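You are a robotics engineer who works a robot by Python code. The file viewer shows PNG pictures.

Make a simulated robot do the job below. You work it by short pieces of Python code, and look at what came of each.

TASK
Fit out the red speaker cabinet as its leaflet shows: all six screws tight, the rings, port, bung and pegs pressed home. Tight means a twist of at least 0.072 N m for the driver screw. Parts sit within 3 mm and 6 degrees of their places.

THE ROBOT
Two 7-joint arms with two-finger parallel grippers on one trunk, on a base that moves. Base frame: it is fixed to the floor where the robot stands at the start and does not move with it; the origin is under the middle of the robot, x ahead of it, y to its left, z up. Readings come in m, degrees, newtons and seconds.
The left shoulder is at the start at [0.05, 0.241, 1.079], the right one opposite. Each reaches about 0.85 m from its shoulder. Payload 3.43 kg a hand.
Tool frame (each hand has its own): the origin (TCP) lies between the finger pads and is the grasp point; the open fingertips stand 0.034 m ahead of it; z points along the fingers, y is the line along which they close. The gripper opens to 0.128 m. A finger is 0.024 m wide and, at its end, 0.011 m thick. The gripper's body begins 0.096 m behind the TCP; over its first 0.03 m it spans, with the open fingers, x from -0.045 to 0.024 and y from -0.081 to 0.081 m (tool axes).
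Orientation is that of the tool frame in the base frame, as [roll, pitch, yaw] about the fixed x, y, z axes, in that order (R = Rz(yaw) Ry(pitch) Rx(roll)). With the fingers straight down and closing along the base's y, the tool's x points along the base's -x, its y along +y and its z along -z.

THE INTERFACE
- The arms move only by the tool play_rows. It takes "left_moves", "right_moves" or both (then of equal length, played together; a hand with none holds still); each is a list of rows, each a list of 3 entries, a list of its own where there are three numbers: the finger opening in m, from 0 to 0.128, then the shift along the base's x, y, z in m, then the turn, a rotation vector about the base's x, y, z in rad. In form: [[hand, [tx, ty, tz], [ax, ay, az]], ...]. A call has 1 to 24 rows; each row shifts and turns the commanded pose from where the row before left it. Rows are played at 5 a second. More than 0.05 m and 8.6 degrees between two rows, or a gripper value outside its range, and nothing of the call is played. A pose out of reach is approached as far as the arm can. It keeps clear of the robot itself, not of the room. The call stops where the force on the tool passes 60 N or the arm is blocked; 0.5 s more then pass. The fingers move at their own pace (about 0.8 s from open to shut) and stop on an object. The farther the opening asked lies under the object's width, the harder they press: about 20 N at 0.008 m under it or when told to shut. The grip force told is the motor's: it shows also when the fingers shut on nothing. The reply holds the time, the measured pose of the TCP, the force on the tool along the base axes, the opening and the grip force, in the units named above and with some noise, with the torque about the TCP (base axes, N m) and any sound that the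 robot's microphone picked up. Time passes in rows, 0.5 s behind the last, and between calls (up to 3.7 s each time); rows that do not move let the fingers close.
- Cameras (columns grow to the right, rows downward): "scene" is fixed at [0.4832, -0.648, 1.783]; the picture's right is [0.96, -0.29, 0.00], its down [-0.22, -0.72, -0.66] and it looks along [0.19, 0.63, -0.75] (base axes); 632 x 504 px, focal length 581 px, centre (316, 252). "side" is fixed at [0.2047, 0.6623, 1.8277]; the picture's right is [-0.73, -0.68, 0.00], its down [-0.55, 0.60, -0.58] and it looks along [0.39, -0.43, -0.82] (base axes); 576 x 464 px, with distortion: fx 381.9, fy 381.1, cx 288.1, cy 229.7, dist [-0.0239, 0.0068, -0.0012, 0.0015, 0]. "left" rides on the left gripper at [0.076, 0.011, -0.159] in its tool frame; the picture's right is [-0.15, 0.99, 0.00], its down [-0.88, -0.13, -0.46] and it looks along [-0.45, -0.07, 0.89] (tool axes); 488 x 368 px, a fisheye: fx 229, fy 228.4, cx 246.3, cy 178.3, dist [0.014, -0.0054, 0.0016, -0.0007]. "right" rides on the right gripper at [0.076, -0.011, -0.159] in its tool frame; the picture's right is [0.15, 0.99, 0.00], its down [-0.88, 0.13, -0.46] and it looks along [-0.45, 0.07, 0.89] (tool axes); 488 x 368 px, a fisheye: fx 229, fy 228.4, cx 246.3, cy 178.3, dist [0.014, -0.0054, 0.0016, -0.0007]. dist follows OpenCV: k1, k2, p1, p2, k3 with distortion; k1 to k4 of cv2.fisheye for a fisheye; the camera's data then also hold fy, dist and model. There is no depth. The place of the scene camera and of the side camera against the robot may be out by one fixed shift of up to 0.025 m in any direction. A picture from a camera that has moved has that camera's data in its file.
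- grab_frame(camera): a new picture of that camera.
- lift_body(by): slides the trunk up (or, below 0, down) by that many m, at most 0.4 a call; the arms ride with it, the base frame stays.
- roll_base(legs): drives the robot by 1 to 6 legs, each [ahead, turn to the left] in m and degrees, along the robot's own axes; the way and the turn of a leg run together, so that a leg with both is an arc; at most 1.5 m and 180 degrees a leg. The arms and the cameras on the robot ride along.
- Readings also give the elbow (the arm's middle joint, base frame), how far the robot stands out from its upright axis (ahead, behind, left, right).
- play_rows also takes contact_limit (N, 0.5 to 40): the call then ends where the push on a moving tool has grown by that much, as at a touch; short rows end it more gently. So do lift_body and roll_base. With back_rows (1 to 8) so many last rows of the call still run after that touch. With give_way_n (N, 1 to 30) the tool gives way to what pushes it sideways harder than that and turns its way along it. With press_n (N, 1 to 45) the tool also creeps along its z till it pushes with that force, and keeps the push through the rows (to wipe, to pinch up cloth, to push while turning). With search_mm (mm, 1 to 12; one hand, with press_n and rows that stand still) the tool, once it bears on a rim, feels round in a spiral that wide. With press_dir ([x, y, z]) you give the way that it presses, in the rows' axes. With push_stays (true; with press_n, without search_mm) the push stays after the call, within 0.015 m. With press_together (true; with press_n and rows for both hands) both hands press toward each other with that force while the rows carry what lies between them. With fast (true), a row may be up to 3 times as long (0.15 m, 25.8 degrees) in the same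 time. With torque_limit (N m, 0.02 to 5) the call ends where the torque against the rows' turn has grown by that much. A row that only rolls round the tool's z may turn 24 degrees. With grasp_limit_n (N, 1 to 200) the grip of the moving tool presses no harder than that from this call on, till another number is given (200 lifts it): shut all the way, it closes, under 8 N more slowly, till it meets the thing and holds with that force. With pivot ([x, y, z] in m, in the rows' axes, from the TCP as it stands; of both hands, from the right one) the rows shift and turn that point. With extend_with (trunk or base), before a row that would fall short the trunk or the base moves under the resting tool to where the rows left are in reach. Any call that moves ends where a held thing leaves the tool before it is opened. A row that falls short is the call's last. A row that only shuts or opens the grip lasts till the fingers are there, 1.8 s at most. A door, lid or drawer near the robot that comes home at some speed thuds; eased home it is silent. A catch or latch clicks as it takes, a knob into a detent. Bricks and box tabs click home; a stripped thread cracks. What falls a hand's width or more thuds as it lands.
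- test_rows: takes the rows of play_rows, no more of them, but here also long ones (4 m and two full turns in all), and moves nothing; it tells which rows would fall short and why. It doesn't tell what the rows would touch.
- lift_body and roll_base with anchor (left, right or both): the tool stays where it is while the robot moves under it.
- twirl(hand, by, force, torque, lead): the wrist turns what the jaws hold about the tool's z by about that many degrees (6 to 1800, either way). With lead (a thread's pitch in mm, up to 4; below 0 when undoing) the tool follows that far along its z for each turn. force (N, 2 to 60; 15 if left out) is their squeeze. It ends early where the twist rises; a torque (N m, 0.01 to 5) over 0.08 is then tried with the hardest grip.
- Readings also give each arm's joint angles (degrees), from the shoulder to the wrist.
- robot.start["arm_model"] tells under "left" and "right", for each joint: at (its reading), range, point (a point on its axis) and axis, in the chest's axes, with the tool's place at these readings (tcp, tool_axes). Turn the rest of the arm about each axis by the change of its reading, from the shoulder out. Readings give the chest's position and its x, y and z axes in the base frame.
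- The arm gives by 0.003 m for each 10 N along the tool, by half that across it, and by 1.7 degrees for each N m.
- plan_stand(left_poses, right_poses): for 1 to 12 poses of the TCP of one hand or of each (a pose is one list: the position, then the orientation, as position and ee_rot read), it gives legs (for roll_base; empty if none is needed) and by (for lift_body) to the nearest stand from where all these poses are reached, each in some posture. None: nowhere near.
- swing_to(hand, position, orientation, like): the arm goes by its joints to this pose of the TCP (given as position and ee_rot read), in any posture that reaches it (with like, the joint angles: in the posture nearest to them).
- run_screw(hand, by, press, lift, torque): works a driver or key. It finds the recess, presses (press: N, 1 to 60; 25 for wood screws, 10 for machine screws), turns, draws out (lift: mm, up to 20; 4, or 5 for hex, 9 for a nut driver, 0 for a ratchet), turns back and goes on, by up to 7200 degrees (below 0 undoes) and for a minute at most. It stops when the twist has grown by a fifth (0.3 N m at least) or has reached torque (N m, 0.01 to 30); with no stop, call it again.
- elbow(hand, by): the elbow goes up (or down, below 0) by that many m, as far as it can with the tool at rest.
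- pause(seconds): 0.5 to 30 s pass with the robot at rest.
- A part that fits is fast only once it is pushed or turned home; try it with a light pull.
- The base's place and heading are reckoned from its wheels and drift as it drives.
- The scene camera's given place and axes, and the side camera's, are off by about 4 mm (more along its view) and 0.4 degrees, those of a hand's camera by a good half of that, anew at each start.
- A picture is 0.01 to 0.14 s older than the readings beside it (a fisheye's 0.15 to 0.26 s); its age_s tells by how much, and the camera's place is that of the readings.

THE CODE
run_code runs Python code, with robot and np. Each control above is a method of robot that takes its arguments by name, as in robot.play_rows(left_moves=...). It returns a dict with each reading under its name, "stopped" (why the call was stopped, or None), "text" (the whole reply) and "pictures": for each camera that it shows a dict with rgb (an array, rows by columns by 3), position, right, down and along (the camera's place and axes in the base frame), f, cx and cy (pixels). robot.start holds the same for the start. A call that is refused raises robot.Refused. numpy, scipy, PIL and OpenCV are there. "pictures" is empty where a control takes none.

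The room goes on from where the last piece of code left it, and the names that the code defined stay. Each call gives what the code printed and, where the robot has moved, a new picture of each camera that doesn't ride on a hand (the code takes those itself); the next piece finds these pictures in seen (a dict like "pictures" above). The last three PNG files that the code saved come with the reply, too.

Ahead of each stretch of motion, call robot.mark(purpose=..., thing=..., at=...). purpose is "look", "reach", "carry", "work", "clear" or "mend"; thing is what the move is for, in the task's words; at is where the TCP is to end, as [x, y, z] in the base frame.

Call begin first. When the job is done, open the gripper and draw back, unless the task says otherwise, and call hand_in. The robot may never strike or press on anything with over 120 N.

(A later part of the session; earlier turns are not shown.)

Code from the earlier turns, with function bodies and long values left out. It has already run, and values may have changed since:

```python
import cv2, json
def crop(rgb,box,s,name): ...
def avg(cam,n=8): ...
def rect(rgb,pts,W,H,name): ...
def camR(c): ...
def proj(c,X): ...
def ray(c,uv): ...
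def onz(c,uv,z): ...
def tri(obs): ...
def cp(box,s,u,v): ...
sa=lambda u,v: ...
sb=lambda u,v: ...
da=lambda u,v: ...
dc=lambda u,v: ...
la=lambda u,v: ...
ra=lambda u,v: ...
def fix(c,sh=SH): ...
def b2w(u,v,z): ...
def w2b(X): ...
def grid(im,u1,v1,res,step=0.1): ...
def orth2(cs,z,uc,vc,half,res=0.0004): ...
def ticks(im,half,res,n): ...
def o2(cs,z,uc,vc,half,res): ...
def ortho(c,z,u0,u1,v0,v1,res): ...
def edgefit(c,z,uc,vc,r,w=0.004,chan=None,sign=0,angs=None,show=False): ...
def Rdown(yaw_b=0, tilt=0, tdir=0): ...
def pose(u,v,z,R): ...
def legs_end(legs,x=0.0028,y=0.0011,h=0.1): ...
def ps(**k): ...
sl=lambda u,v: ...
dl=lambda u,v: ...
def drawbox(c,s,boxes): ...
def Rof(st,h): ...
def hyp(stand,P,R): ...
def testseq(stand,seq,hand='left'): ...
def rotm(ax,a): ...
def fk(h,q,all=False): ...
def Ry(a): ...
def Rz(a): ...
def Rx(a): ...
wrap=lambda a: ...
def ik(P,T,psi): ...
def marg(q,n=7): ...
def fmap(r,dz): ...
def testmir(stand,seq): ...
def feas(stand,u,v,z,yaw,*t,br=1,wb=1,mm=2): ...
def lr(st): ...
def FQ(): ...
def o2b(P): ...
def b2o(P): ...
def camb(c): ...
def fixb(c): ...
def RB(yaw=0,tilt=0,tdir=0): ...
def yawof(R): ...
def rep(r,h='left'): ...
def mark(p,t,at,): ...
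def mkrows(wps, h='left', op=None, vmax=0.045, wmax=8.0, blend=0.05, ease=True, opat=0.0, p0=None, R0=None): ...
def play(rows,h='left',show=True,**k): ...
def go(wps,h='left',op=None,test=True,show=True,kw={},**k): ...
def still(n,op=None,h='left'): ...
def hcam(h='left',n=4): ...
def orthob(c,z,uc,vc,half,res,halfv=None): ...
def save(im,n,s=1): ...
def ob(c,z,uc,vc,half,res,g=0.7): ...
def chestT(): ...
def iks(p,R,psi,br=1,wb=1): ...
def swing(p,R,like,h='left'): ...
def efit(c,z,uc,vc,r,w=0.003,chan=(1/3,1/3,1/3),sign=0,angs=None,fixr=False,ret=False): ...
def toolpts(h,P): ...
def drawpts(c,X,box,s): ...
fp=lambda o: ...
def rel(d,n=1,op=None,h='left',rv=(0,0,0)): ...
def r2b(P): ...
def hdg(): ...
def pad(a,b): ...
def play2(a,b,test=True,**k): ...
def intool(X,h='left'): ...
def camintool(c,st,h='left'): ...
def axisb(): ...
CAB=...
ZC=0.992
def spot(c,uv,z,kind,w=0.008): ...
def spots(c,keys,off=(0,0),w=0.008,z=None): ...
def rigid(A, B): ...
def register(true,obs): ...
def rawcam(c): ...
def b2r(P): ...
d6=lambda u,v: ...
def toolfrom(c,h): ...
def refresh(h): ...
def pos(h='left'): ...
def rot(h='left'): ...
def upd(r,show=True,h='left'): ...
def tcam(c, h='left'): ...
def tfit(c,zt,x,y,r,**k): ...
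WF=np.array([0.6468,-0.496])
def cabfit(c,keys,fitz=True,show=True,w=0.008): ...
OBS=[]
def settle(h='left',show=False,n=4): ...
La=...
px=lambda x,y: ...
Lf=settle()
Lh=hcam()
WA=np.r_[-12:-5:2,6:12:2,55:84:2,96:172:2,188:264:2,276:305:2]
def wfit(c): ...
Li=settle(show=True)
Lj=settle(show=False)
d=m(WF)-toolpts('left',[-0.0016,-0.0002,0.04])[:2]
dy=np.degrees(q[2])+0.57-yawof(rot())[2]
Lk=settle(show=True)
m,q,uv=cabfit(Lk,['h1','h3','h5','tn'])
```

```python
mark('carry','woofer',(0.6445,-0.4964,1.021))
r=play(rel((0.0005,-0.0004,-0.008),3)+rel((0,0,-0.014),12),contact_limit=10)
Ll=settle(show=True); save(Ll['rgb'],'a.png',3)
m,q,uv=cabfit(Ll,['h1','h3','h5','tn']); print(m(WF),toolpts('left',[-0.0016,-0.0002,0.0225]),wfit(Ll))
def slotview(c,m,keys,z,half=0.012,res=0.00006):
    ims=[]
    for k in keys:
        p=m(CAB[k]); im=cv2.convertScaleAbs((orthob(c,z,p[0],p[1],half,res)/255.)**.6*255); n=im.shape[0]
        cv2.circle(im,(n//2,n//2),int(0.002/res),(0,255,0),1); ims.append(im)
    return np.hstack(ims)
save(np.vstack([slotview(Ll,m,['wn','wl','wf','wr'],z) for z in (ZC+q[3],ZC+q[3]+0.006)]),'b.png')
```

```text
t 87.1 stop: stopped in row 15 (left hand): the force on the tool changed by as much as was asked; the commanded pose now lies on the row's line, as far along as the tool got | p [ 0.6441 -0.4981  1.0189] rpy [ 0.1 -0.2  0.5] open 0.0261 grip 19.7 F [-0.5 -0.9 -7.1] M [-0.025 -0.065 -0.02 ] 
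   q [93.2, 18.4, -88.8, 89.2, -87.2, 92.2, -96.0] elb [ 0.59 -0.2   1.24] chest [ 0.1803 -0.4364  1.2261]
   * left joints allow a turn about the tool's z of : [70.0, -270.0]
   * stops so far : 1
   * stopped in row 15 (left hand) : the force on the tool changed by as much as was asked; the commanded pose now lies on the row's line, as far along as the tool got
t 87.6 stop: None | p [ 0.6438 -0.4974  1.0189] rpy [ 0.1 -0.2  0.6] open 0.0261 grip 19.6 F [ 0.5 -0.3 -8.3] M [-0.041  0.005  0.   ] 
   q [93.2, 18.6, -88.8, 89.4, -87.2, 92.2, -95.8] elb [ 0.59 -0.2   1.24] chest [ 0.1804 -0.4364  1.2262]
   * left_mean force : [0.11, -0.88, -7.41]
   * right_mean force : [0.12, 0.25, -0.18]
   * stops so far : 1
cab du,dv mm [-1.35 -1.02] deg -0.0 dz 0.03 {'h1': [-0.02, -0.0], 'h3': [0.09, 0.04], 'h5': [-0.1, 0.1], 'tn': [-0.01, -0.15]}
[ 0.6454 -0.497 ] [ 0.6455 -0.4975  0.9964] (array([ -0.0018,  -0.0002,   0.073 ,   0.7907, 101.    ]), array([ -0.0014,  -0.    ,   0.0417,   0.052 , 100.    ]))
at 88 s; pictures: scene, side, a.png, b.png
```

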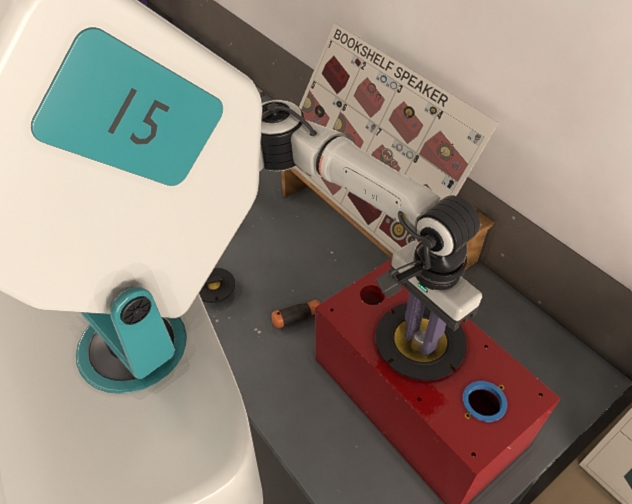

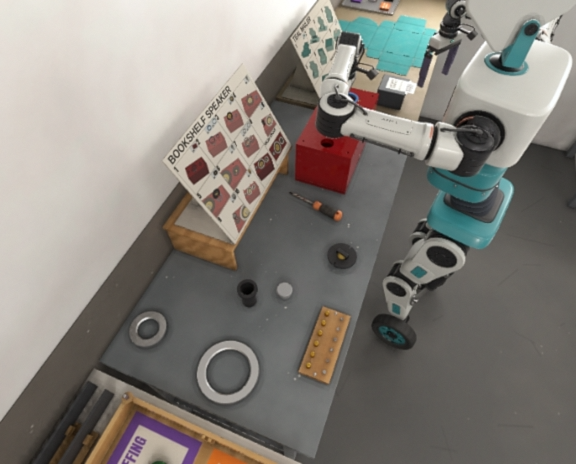

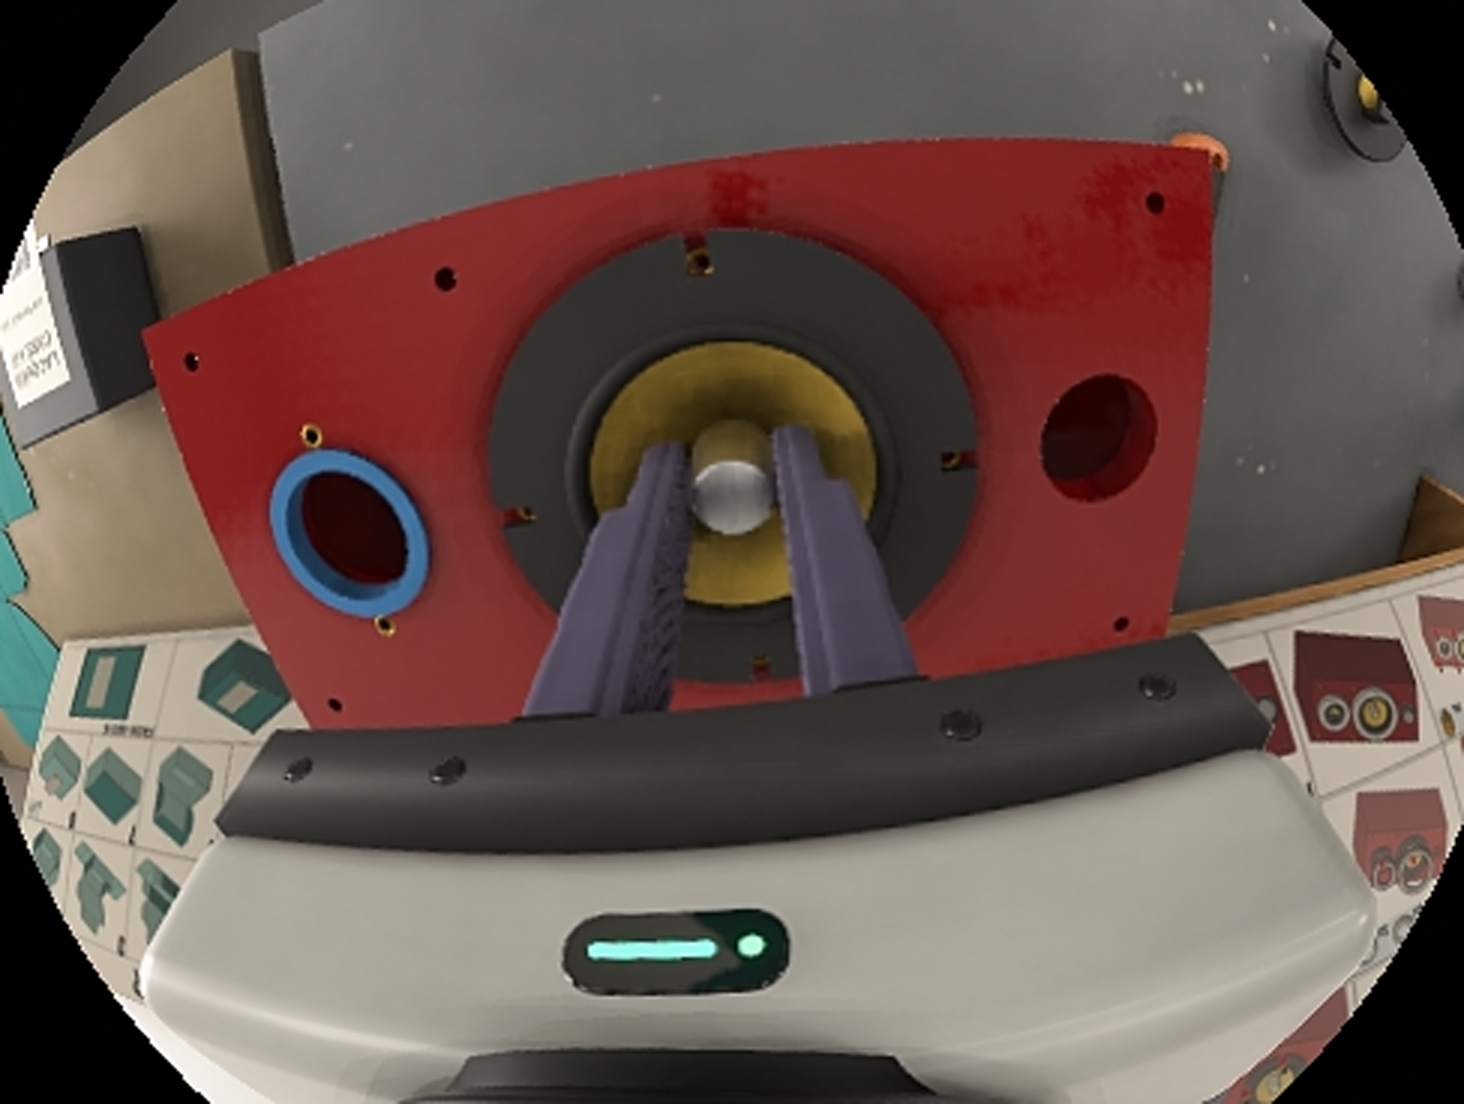

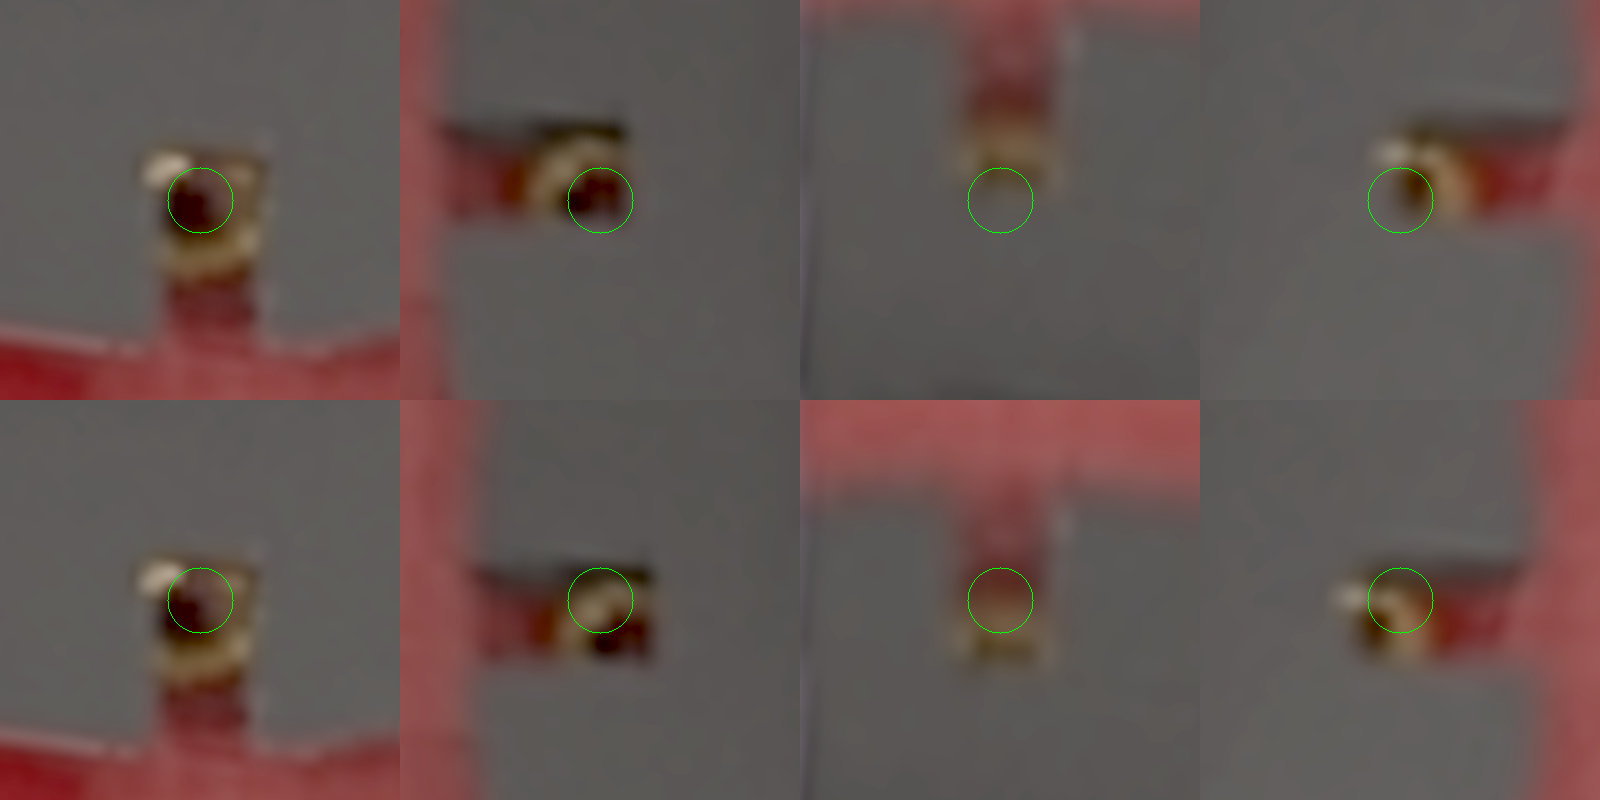

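```python
mark('work','woofer',(0.644,-0.4974,1.018))
r=play(still(7),press_n=15)
print(r['text'][-600:])
```

```text
t 89.1 stop: None | p [ 0.6451 -0.4958  1.0202] rpy [ 0.1 -0.2  0.5] open 0.0261 grip 20.1 F [-2.   1.8  6.1] M [0.104 0.045 0.   ] 
   q [93.1, 18.5, -88.8, 89.2, -87.3, 92.2, -95.9] elb [ 0.59 -0.2   1.24] chest [ 0.1804 -0.4355  1.2264]
   * left_mean force : [-1.61, 1.15, 5.71]
   * right_mean force : [-0.05, -0.01, 0.07]
   * left joints allow a turn about the tool's z of : [70.0, -270.0]
   * stops so far : 1
right_ft_force: [-0.2, -0.3, -0.4]
right_mean force: [-0.05, -0.01, 0.07]
right_moment: [-0.03, -0.01, 0.01]
right_opening: 0.1278
right_grip_force: 0.0
right_joint angles: [105.8, 94.2, -102.6, 129.1, -88.7, 93.5, -125.1]
right_elbow: [0.4434, -0.8809, 1.2214]
left joints allow a turn about the tool's z of: [70.0, -270.0]
trunk travel left (down, up): [-0.397, 0.004]
robot x, y, heading: [0.3162, -0.3386, 8.6]
stands out: [0.514, 0.28, 0.378, 0.614]
chest position: [0.3143, -0.3423, 1.2264]
chest axes: [[0.9885, 0.1513, 0.0006], [-0.1513, 0.9885, -0.0001], [-0.0006, 0.0, 1.0]]
stops so far: 1
at 89 s; pictures: scene, side
```

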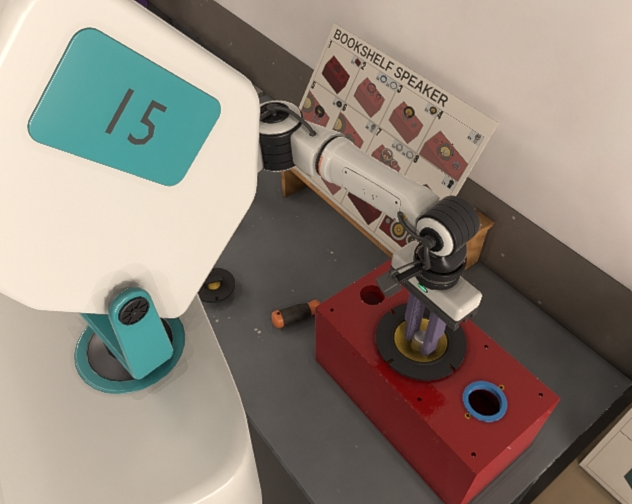

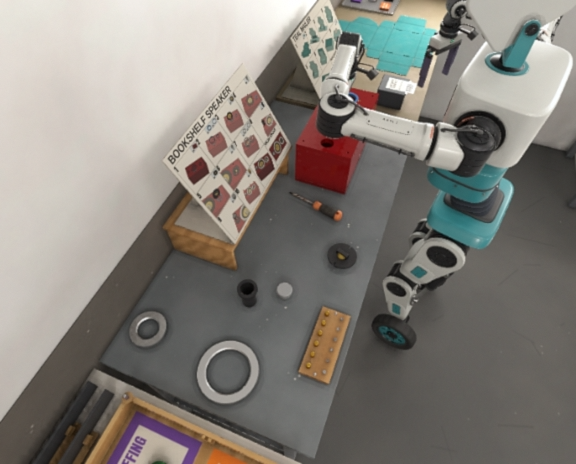

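```python
mark('clear','woofer',(0.645,-0.496,1.06))
r=play(rel((0,0,0.0015),1)+still(1,op=0.036)+rel((0,0,0.04),3,op=0.036))
Lm=settle(); m,q,uv=cabfit(Lm,['h1','h3','h5','h6','tn']); OBS.append(('B',rawcam(Lm),uv))
save(np.vstack([slotview(Lm,m,['wn','wl','wf','wr'],z) for z in (ZC+q[3],ZC+q[3]+0.006)]),'b.png')
for z in (0.996,0.998,1.0): print(z,m(WF),efit(Lm,z+q[3],*m(WF),0.072,chan=(1,-1,0),sign=1,angs=np.r_[-12:-5:2,6:12:2,55:84:2,96:172:2,188:264:2,276:305:2]))
wp=[((0.63,-0.30,1.07),RB(25)),((0.62,-0.05,0.98),RB(60)),((0.45,0.10,0.95),RB(90)),((0.435,0.105,0.915),RB(90))]
rows=mkrows(wp,op=0.02,blend=0.08); print(len(rows),robot.test_rows(left_moves=rows)['text'])
```

```text
t 91.4 stop: None | p [ 0.6449 -0.4962  1.0529] rpy [ 0.1 -0.2  0.6] open 0.0356 grip 0.0 F [-0.3 -0.7 -0.3] M [-0.015  0.017  0.01 ] 
   q [96.0, 18.1, -86.7, 88.3, -84.6, 95.3, -96.3] elb [ 0.59 -0.2   1.26] chest [ 0.1789 -0.4364  1.2256]
   * left joints allow a turn about the tool's z of : [70.0, -270.0]
   * stops so far : 1
cab du,dv mm [-1.18  0.33] deg -0.079 dz 0.9 {'h1': [-0.08, -0.01], 'h3': [0.12, 0.02], 'h5': [-0.17, 0.04], 'h6': [-0.11, 0.22], 'tn': [0.17, -0.21]}
0.996 [ 0.6457 -0.4957] [  0.6458  -0.4959   0.0726   0.0505 111.    ]
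0.998 [ 0.6457 -0.4957] [  0.6451  -0.4958   0.0719   0.0508 111.    ]
1.0 [ 0.6457 -0.4957] [  0.6444  -0.4957   0.0713   0.0506 111.    ]
18 every row is in reach
at 92 s; pictures: scene, side, b.png
```

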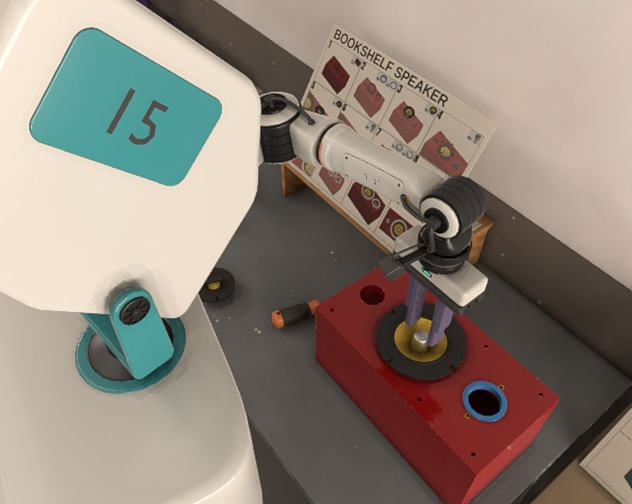

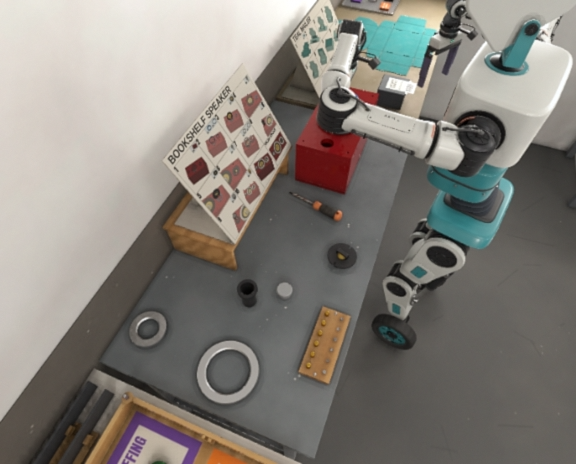

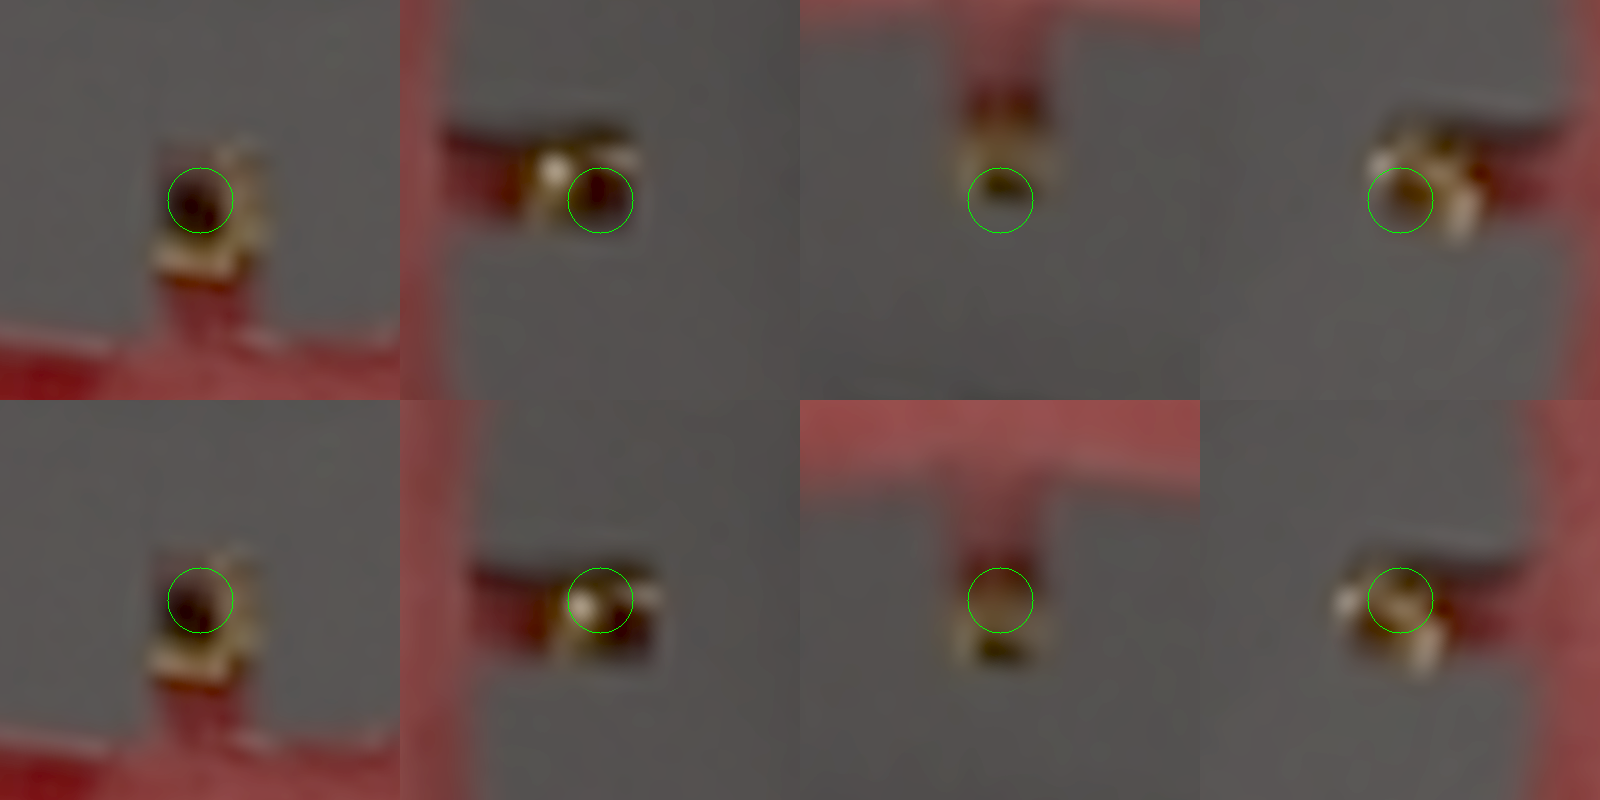

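```python
mark('reach','screw 1',(0.435,0.105,0.915))
r=go(wp,op=0.02,blend=0.08)
Ln=settle(n=8); crop(Ln['rgb'],(160,60,340,220),7,'a.png')
save(np.hstack([ob(Ln,z,0.455,0.13,0.06,0.00015) for z in (0.835,0.843)]),'b.png')
```

```text
t 96.1 stop: None | p [0.4379 0.1045 0.9157] rpy [-0.1  0.1 90. ] open 0.0196 grip 0.0 F [-1.   0.4  0. ] M [ 0.011 -0.026 -0.03 ] 
   q [86.1, 131.7, -102.9, 115.1, -94.4, 74.5, -93.6] elb [0.15 0.07 1.23] chest [ 0.1794 -0.4359  1.2225]
   * left joints allow a turn about the tool's z of : [70.0, -270.0]
   * stops so far : 1
at 97 s; pictures: scene, side, a.png, b.png
```

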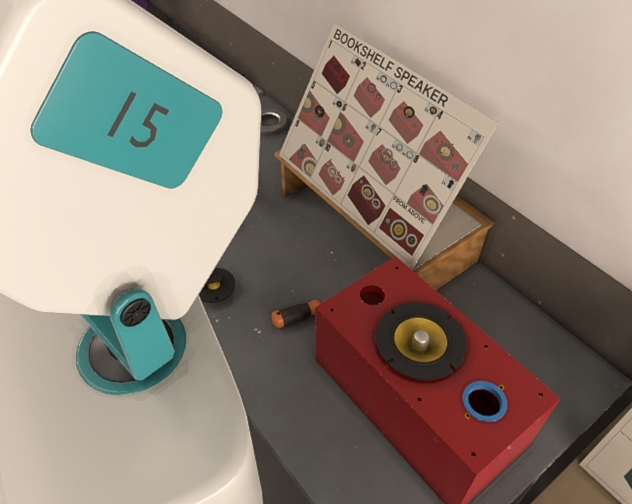

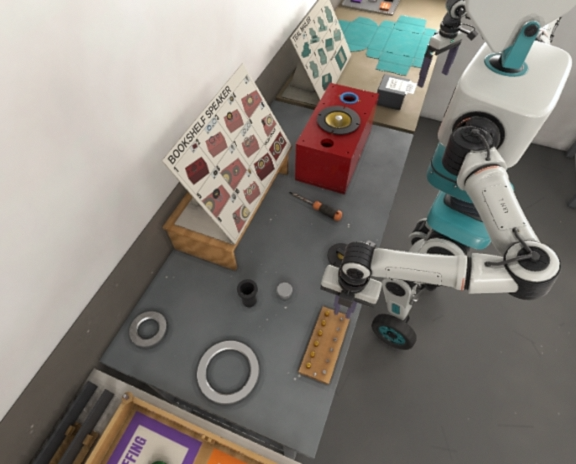

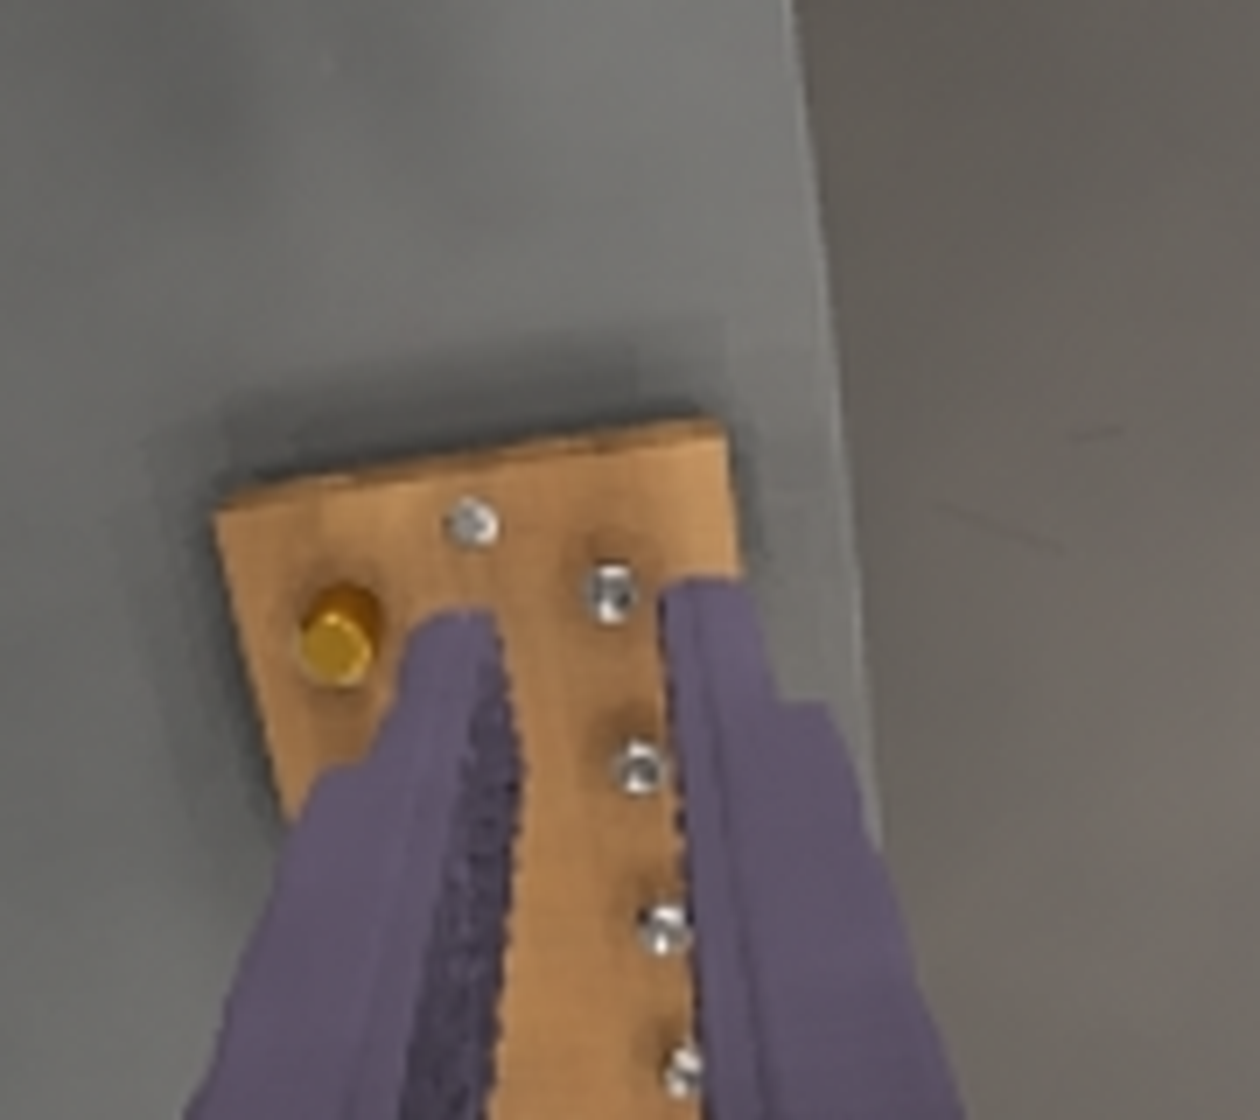

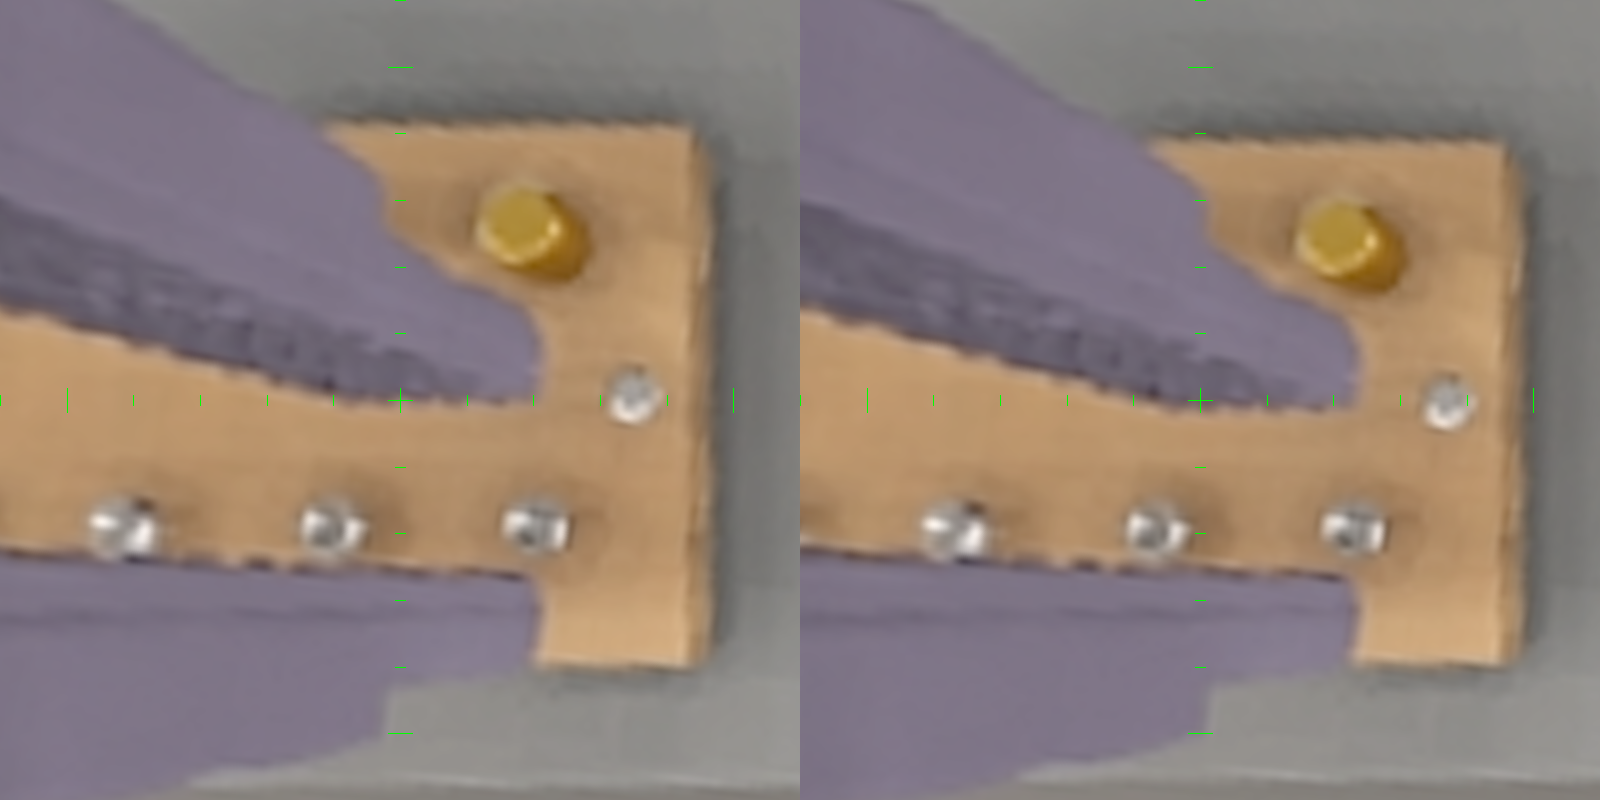

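```python
def blob(c,z,uc,vc,r=0.0065,chan=(1,0,-1),res=0.0001,inv=True):
    for it in range(3):
        im=orthob(c,z,uc,vc,r+0.002,res).astype(float); n=im.shape[0]; yy,xx=np.mgrid[:n,:n]; rr=np.hypot(yy-n/2,xx-n/2)*res
        g=(im@np.array(chan,float))/(im.sum(2)+30)
        bg=np.median(g[(rr>r-0.0008)&(rr<r+0.0005)]); fg=np.median(g[rr<0.003])
        w=np.clip(((g-bg)/(fg-bg)-0.3)/0.4,0,1)*(rr<r)
        y=(w*yy).sum()/w.sum(); x=(w*xx).sum()/w.sum(); uc,vc=uc+r+0.002-y*res,vc+r+0.002-x*res
    return np.array([uc,vc,np.sqrt(w.sum()/np.pi)*res])
for v in (0.107,0.137): print(blob(Ln,0.842,0.436,v,r=0.006))
mark('reach','screw 1',(0.436,0.107,0.882))
s=blob(Ln,0.842,0.436,0.107,r=0.006)
r=go([((s[0],s[1],0.882),RB(90))],vmax=0.02)
Lo=settle(n=8,show=True); crop(Lo['rgb'],(210,110,280,180),16,'a.png')
for z in (0.840,0.842,0.844): print(z,blob(Lo,z,0.436,0.107),blob(Ln,z,0.436,0.107,r=0.006))
```

```text
[0.4358 0.1072 0.0044]
[0.4339 0.1371 0.0048]
t 97.9 stop: None | p [0.4359 0.1073 0.8825] rpy [ 0.   0.1 89.9] open 0.0196 grip 0.1 F [ 0.1  0.4 -0.7] M [-0.002 -0.032  0.02 ] 
   q [88.4, 130.1, -110.6, 112.7, -97.7, 69.5, -93.7] elb [0.15 0.07 1.22] chest [ 0.1799 -0.436   1.2262]
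   * left joints allow a turn about the tool's z of : [80.0, -270.0]
   * stops so far : 1
t 98.4 stop: None | p [0.4359 0.1072 0.8822] rpy [-0.   0.1 90. ] open 0.0196 grip 0.0 F [0.6 0.6 0.2] M [0.002 0.032 0.02 ] 
   q [88.4, 130.1, -110.6, 112.7, -97.7, 69.4, -93.6] elb [0.15 0.07 1.22] chest [ 0.1799 -0.436   1.2262]
   * left_mean force : [0.02, -0.16, 0.13]
   * right_mean force : [0.2, -0.15, -0.11]
   * stops so far : 1
0.84 [0.4351 0.1083 0.0046] [0.4359 0.1079 0.0044]
0.842 [0.435  0.1075 0.0045] [0.4358 0.1072 0.0044]
0.844 [0.4349 0.1068 0.0045] [0.4357 0.1066 0.0043]
at 98 s; pictures: scene, side, a.png
```

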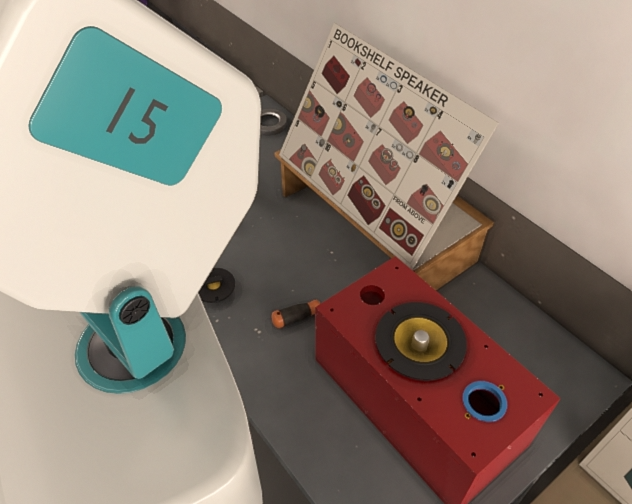

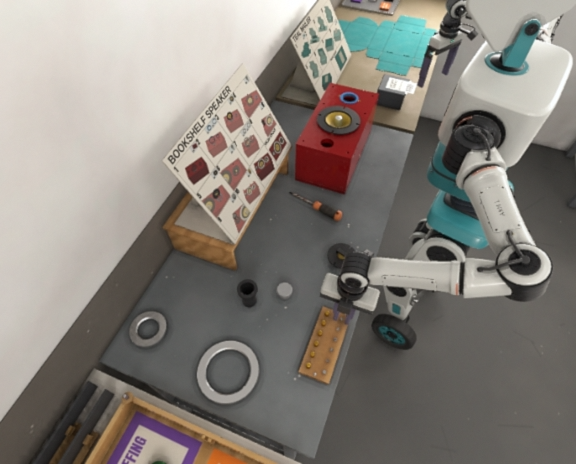

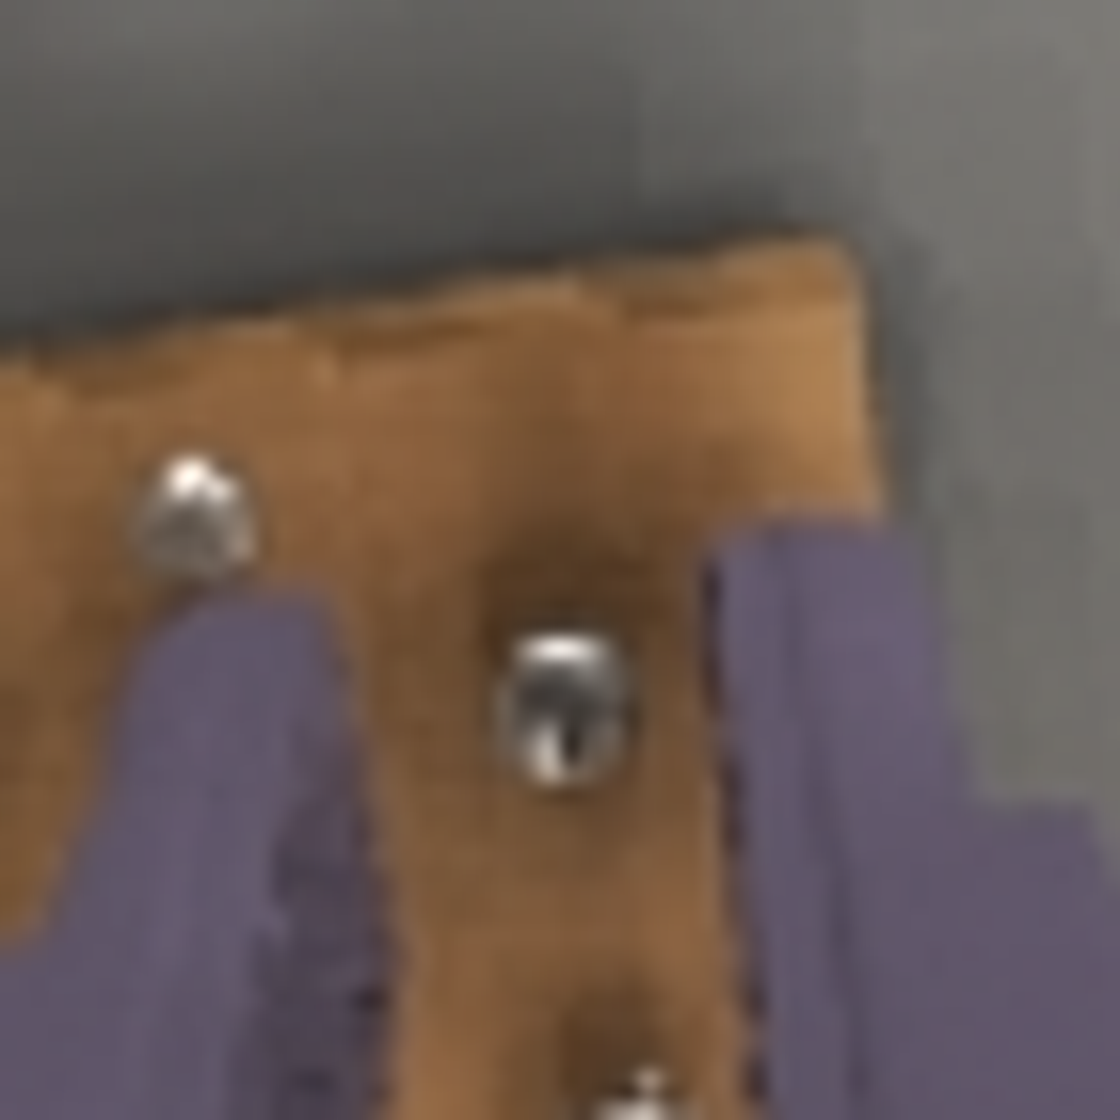

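```python
def yplane(c,y,res=0.0001):
    xs=np.arange(-0.025,0.025,res); zs=np.arange(-0.04,0.045,res); zz,xx=np.meshgrid(zs,xs,indexing='ij')
    p=proj(tcam(c),np.c_[xx.ravel(),np.full(xx.size,y),zz.ravel()]).reshape(len(zs),len(xs),2).astype(np.float32)
    im=cv2.remap(c['rgb'],p[...,0],p[...,1],cv2.INTER_CUBIC); im=cv2.convertScaleAbs((im/255.)**.6*255)
    for x in(-.012,0,.012): k=int(round((x+.025)/res)); cv2.line(im,(k,0),(k,im.shape[0]),(0,255,0),1)
    for z in(0,.03,.034): k=int(round((z+.04)/res)); cv2.line(im,(0,k),(im.shape[1],k),(0,255,0),1)
    return im
save(np.hstack([yplane(Lf,-0.064),yplane(Lf,0.064),yplane(La,-0.064),yplane(La,0.064)]),'a.png')
```

```text
at 98 s; pictures: a.png
```

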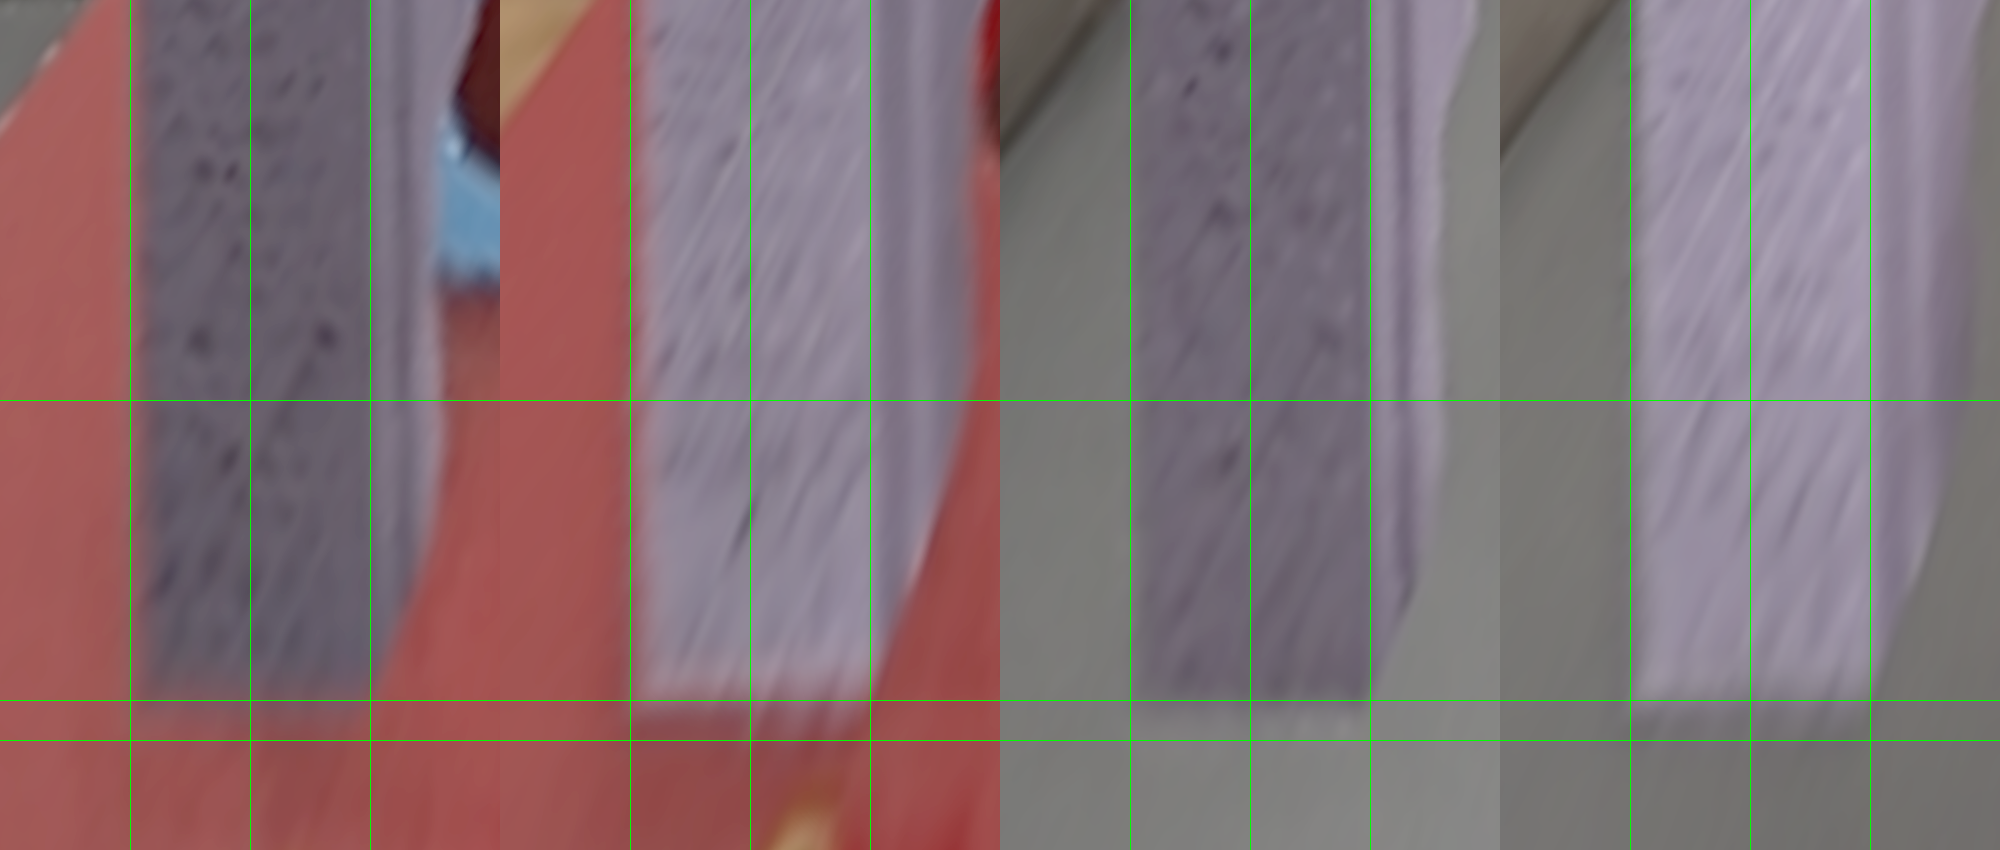

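```python
TIP=0.0312; XC=0.0004
s=blob(Lo,0.8425,0.436,0.107)
d=np.array([s[0],s[1]+XC,0.8695])-pos(); print(s,d)
mark('reach','screw 1',(s[0],s[1],0.8695))
r=play(rel(d,4),contact_limit=3)
Lp=settle(n=8,show=True); s2=blob(Lp,0.8425,s[0],s[1]); print(s2,intool([s2[0],s2[1],0.8425]))
crop(Lp['rgb'],(210,110,280,180),16,'a.png')
```

```text
[0.435  0.1073 0.0045] [-0.0009  0.0006 -0.0127]
t 99.4 stop: None | p [0.4367 0.1076 0.8683] rpy [-0.1  0.2 90. ] open 0.0194 grip 0.7 F [0.2 0.7 1.5] M [-0.052  0.031 -0.02 ] 
   q [88.6, 129.3, -113.0, 111.7, -98.4, 67.3, -93.5] elb [0.16 0.08 1.22] chest [ 0.18   -0.4361  1.2262]
   * left joints allow a turn about the tool's z of : [80.0, -280.0]
   * stops so far : 1
t 99.9 stop: None | p [0.4366 0.1076 0.8683] rpy [-0.1  0.2 90. ] open 0.0192 grip 0.0 F [ 0.6 -0.4  1.6] M [ 0.011  0.028 -0.03 ] 
   q [88.5, 129.3, -113.0, 111.8, -98.4, 67.2, -93.5] elb [0.16 0.08 1.22] chest [ 0.1799 -0.4362  1.2262]
   * left_mean force : [0.02, -0.53, 1.35]
   * right_mean force : [-0.02, -0.23, 0.43]
   * stops so far : 1
[0.4367 0.1065 0.0046] [ 0.0011 -0.0001  0.0258]
at 100 s; pictures: scene, side, a.png
```

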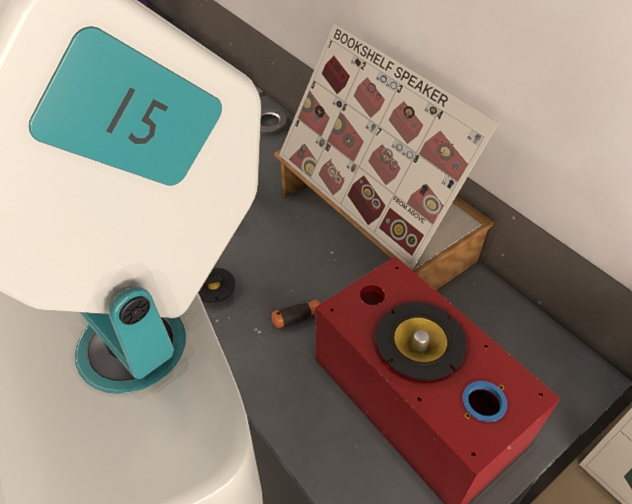

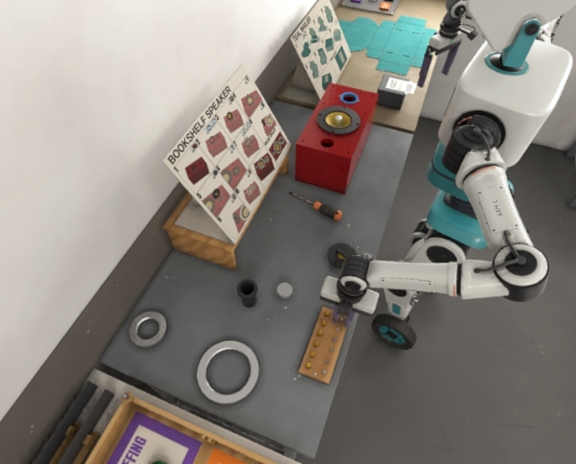

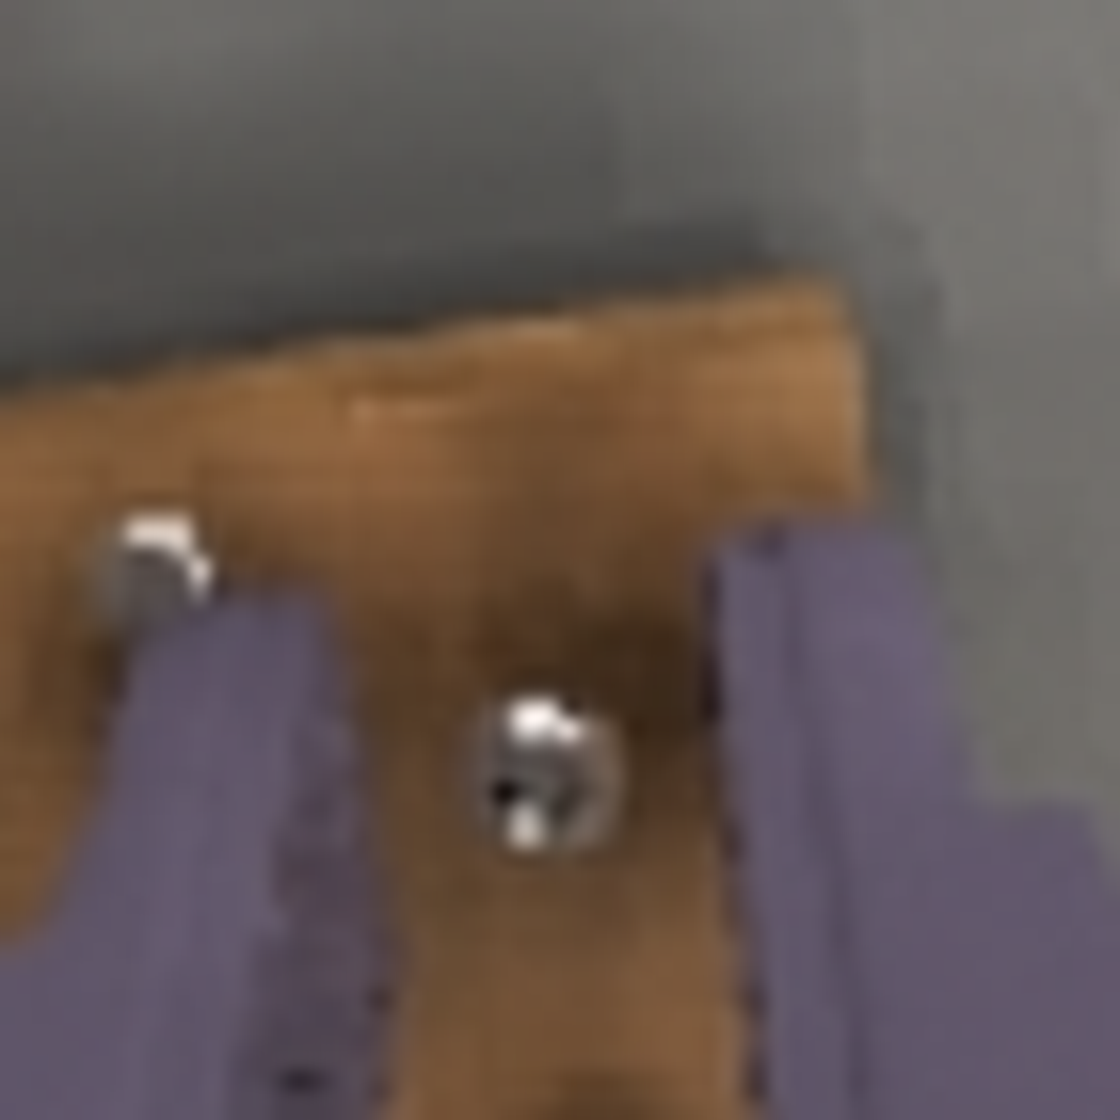

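```python
r=play(rel((0,-0.0008,0.0018),1)+still(2,op=0.0),grasp_limit_n=200)
Lq=settle(n=8,show=True); crop(Lq['rgb'],(220,130,270,180),22,'a.png')
def tview(c,z,half=0.014,res=0.00005):
    im=cv2.convertScaleAbs((orthob(tcam(c),z,0,0,half,res)/255.)**.7*255); n=im.shape[0]
    cv2.circle(im,(n//2,int(n//2-XC/res)),int(0.004/res),(0,255,0),1); return im
save(np.hstack([tview(Lp,0.0255),tview(Lq,0.0273)]),'b.png')
```

```text
t 101.0 stop: None | p [0.4344 0.1066 0.8701] rpy [ 0.1  0.2 89.9] open 0.0081 grip 19.6 F [ 0.3  0.4 -0.2] M [ 0.015 -0.017  0.03 ] 
   q [88.4, 129.6, -112.7, 112.1, -98.4, 67.4, -93.4] elb [0.16 0.08 1.22] chest [ 0.1799 -0.436   1.2262]
   * left_mean force : [-0.24, -0.14, 0.36]
   * right_mean force : [-0.07, -0.17, -0.23]
   * left joints allow a turn about the tool's z of : [80.0, -280.0]
   * stops so far : 1
t 101.5 stop: None | p [0.4347 0.1065 0.8701] rpy [ 0.   0.2 89.9] open 0.0081 grip 20.1 F [-0.5 -0.5  0.3] M [0.02  0.024 0.03 ] 
   q [88.4, 129.5, -112.7, 112.1, -98.4, 67.4, -93.4] elb [0.16 0.08 1.22] chest [ 0.1799 -0.436   1.2262]
   * left_mean force : [-0.25, -0.25, -0.28]
   * right_mean force : [-0.35, 0.21, -0.27]
   * stops so far : 1
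at 102 s; pictures: scene, side, a.png, b.png
```

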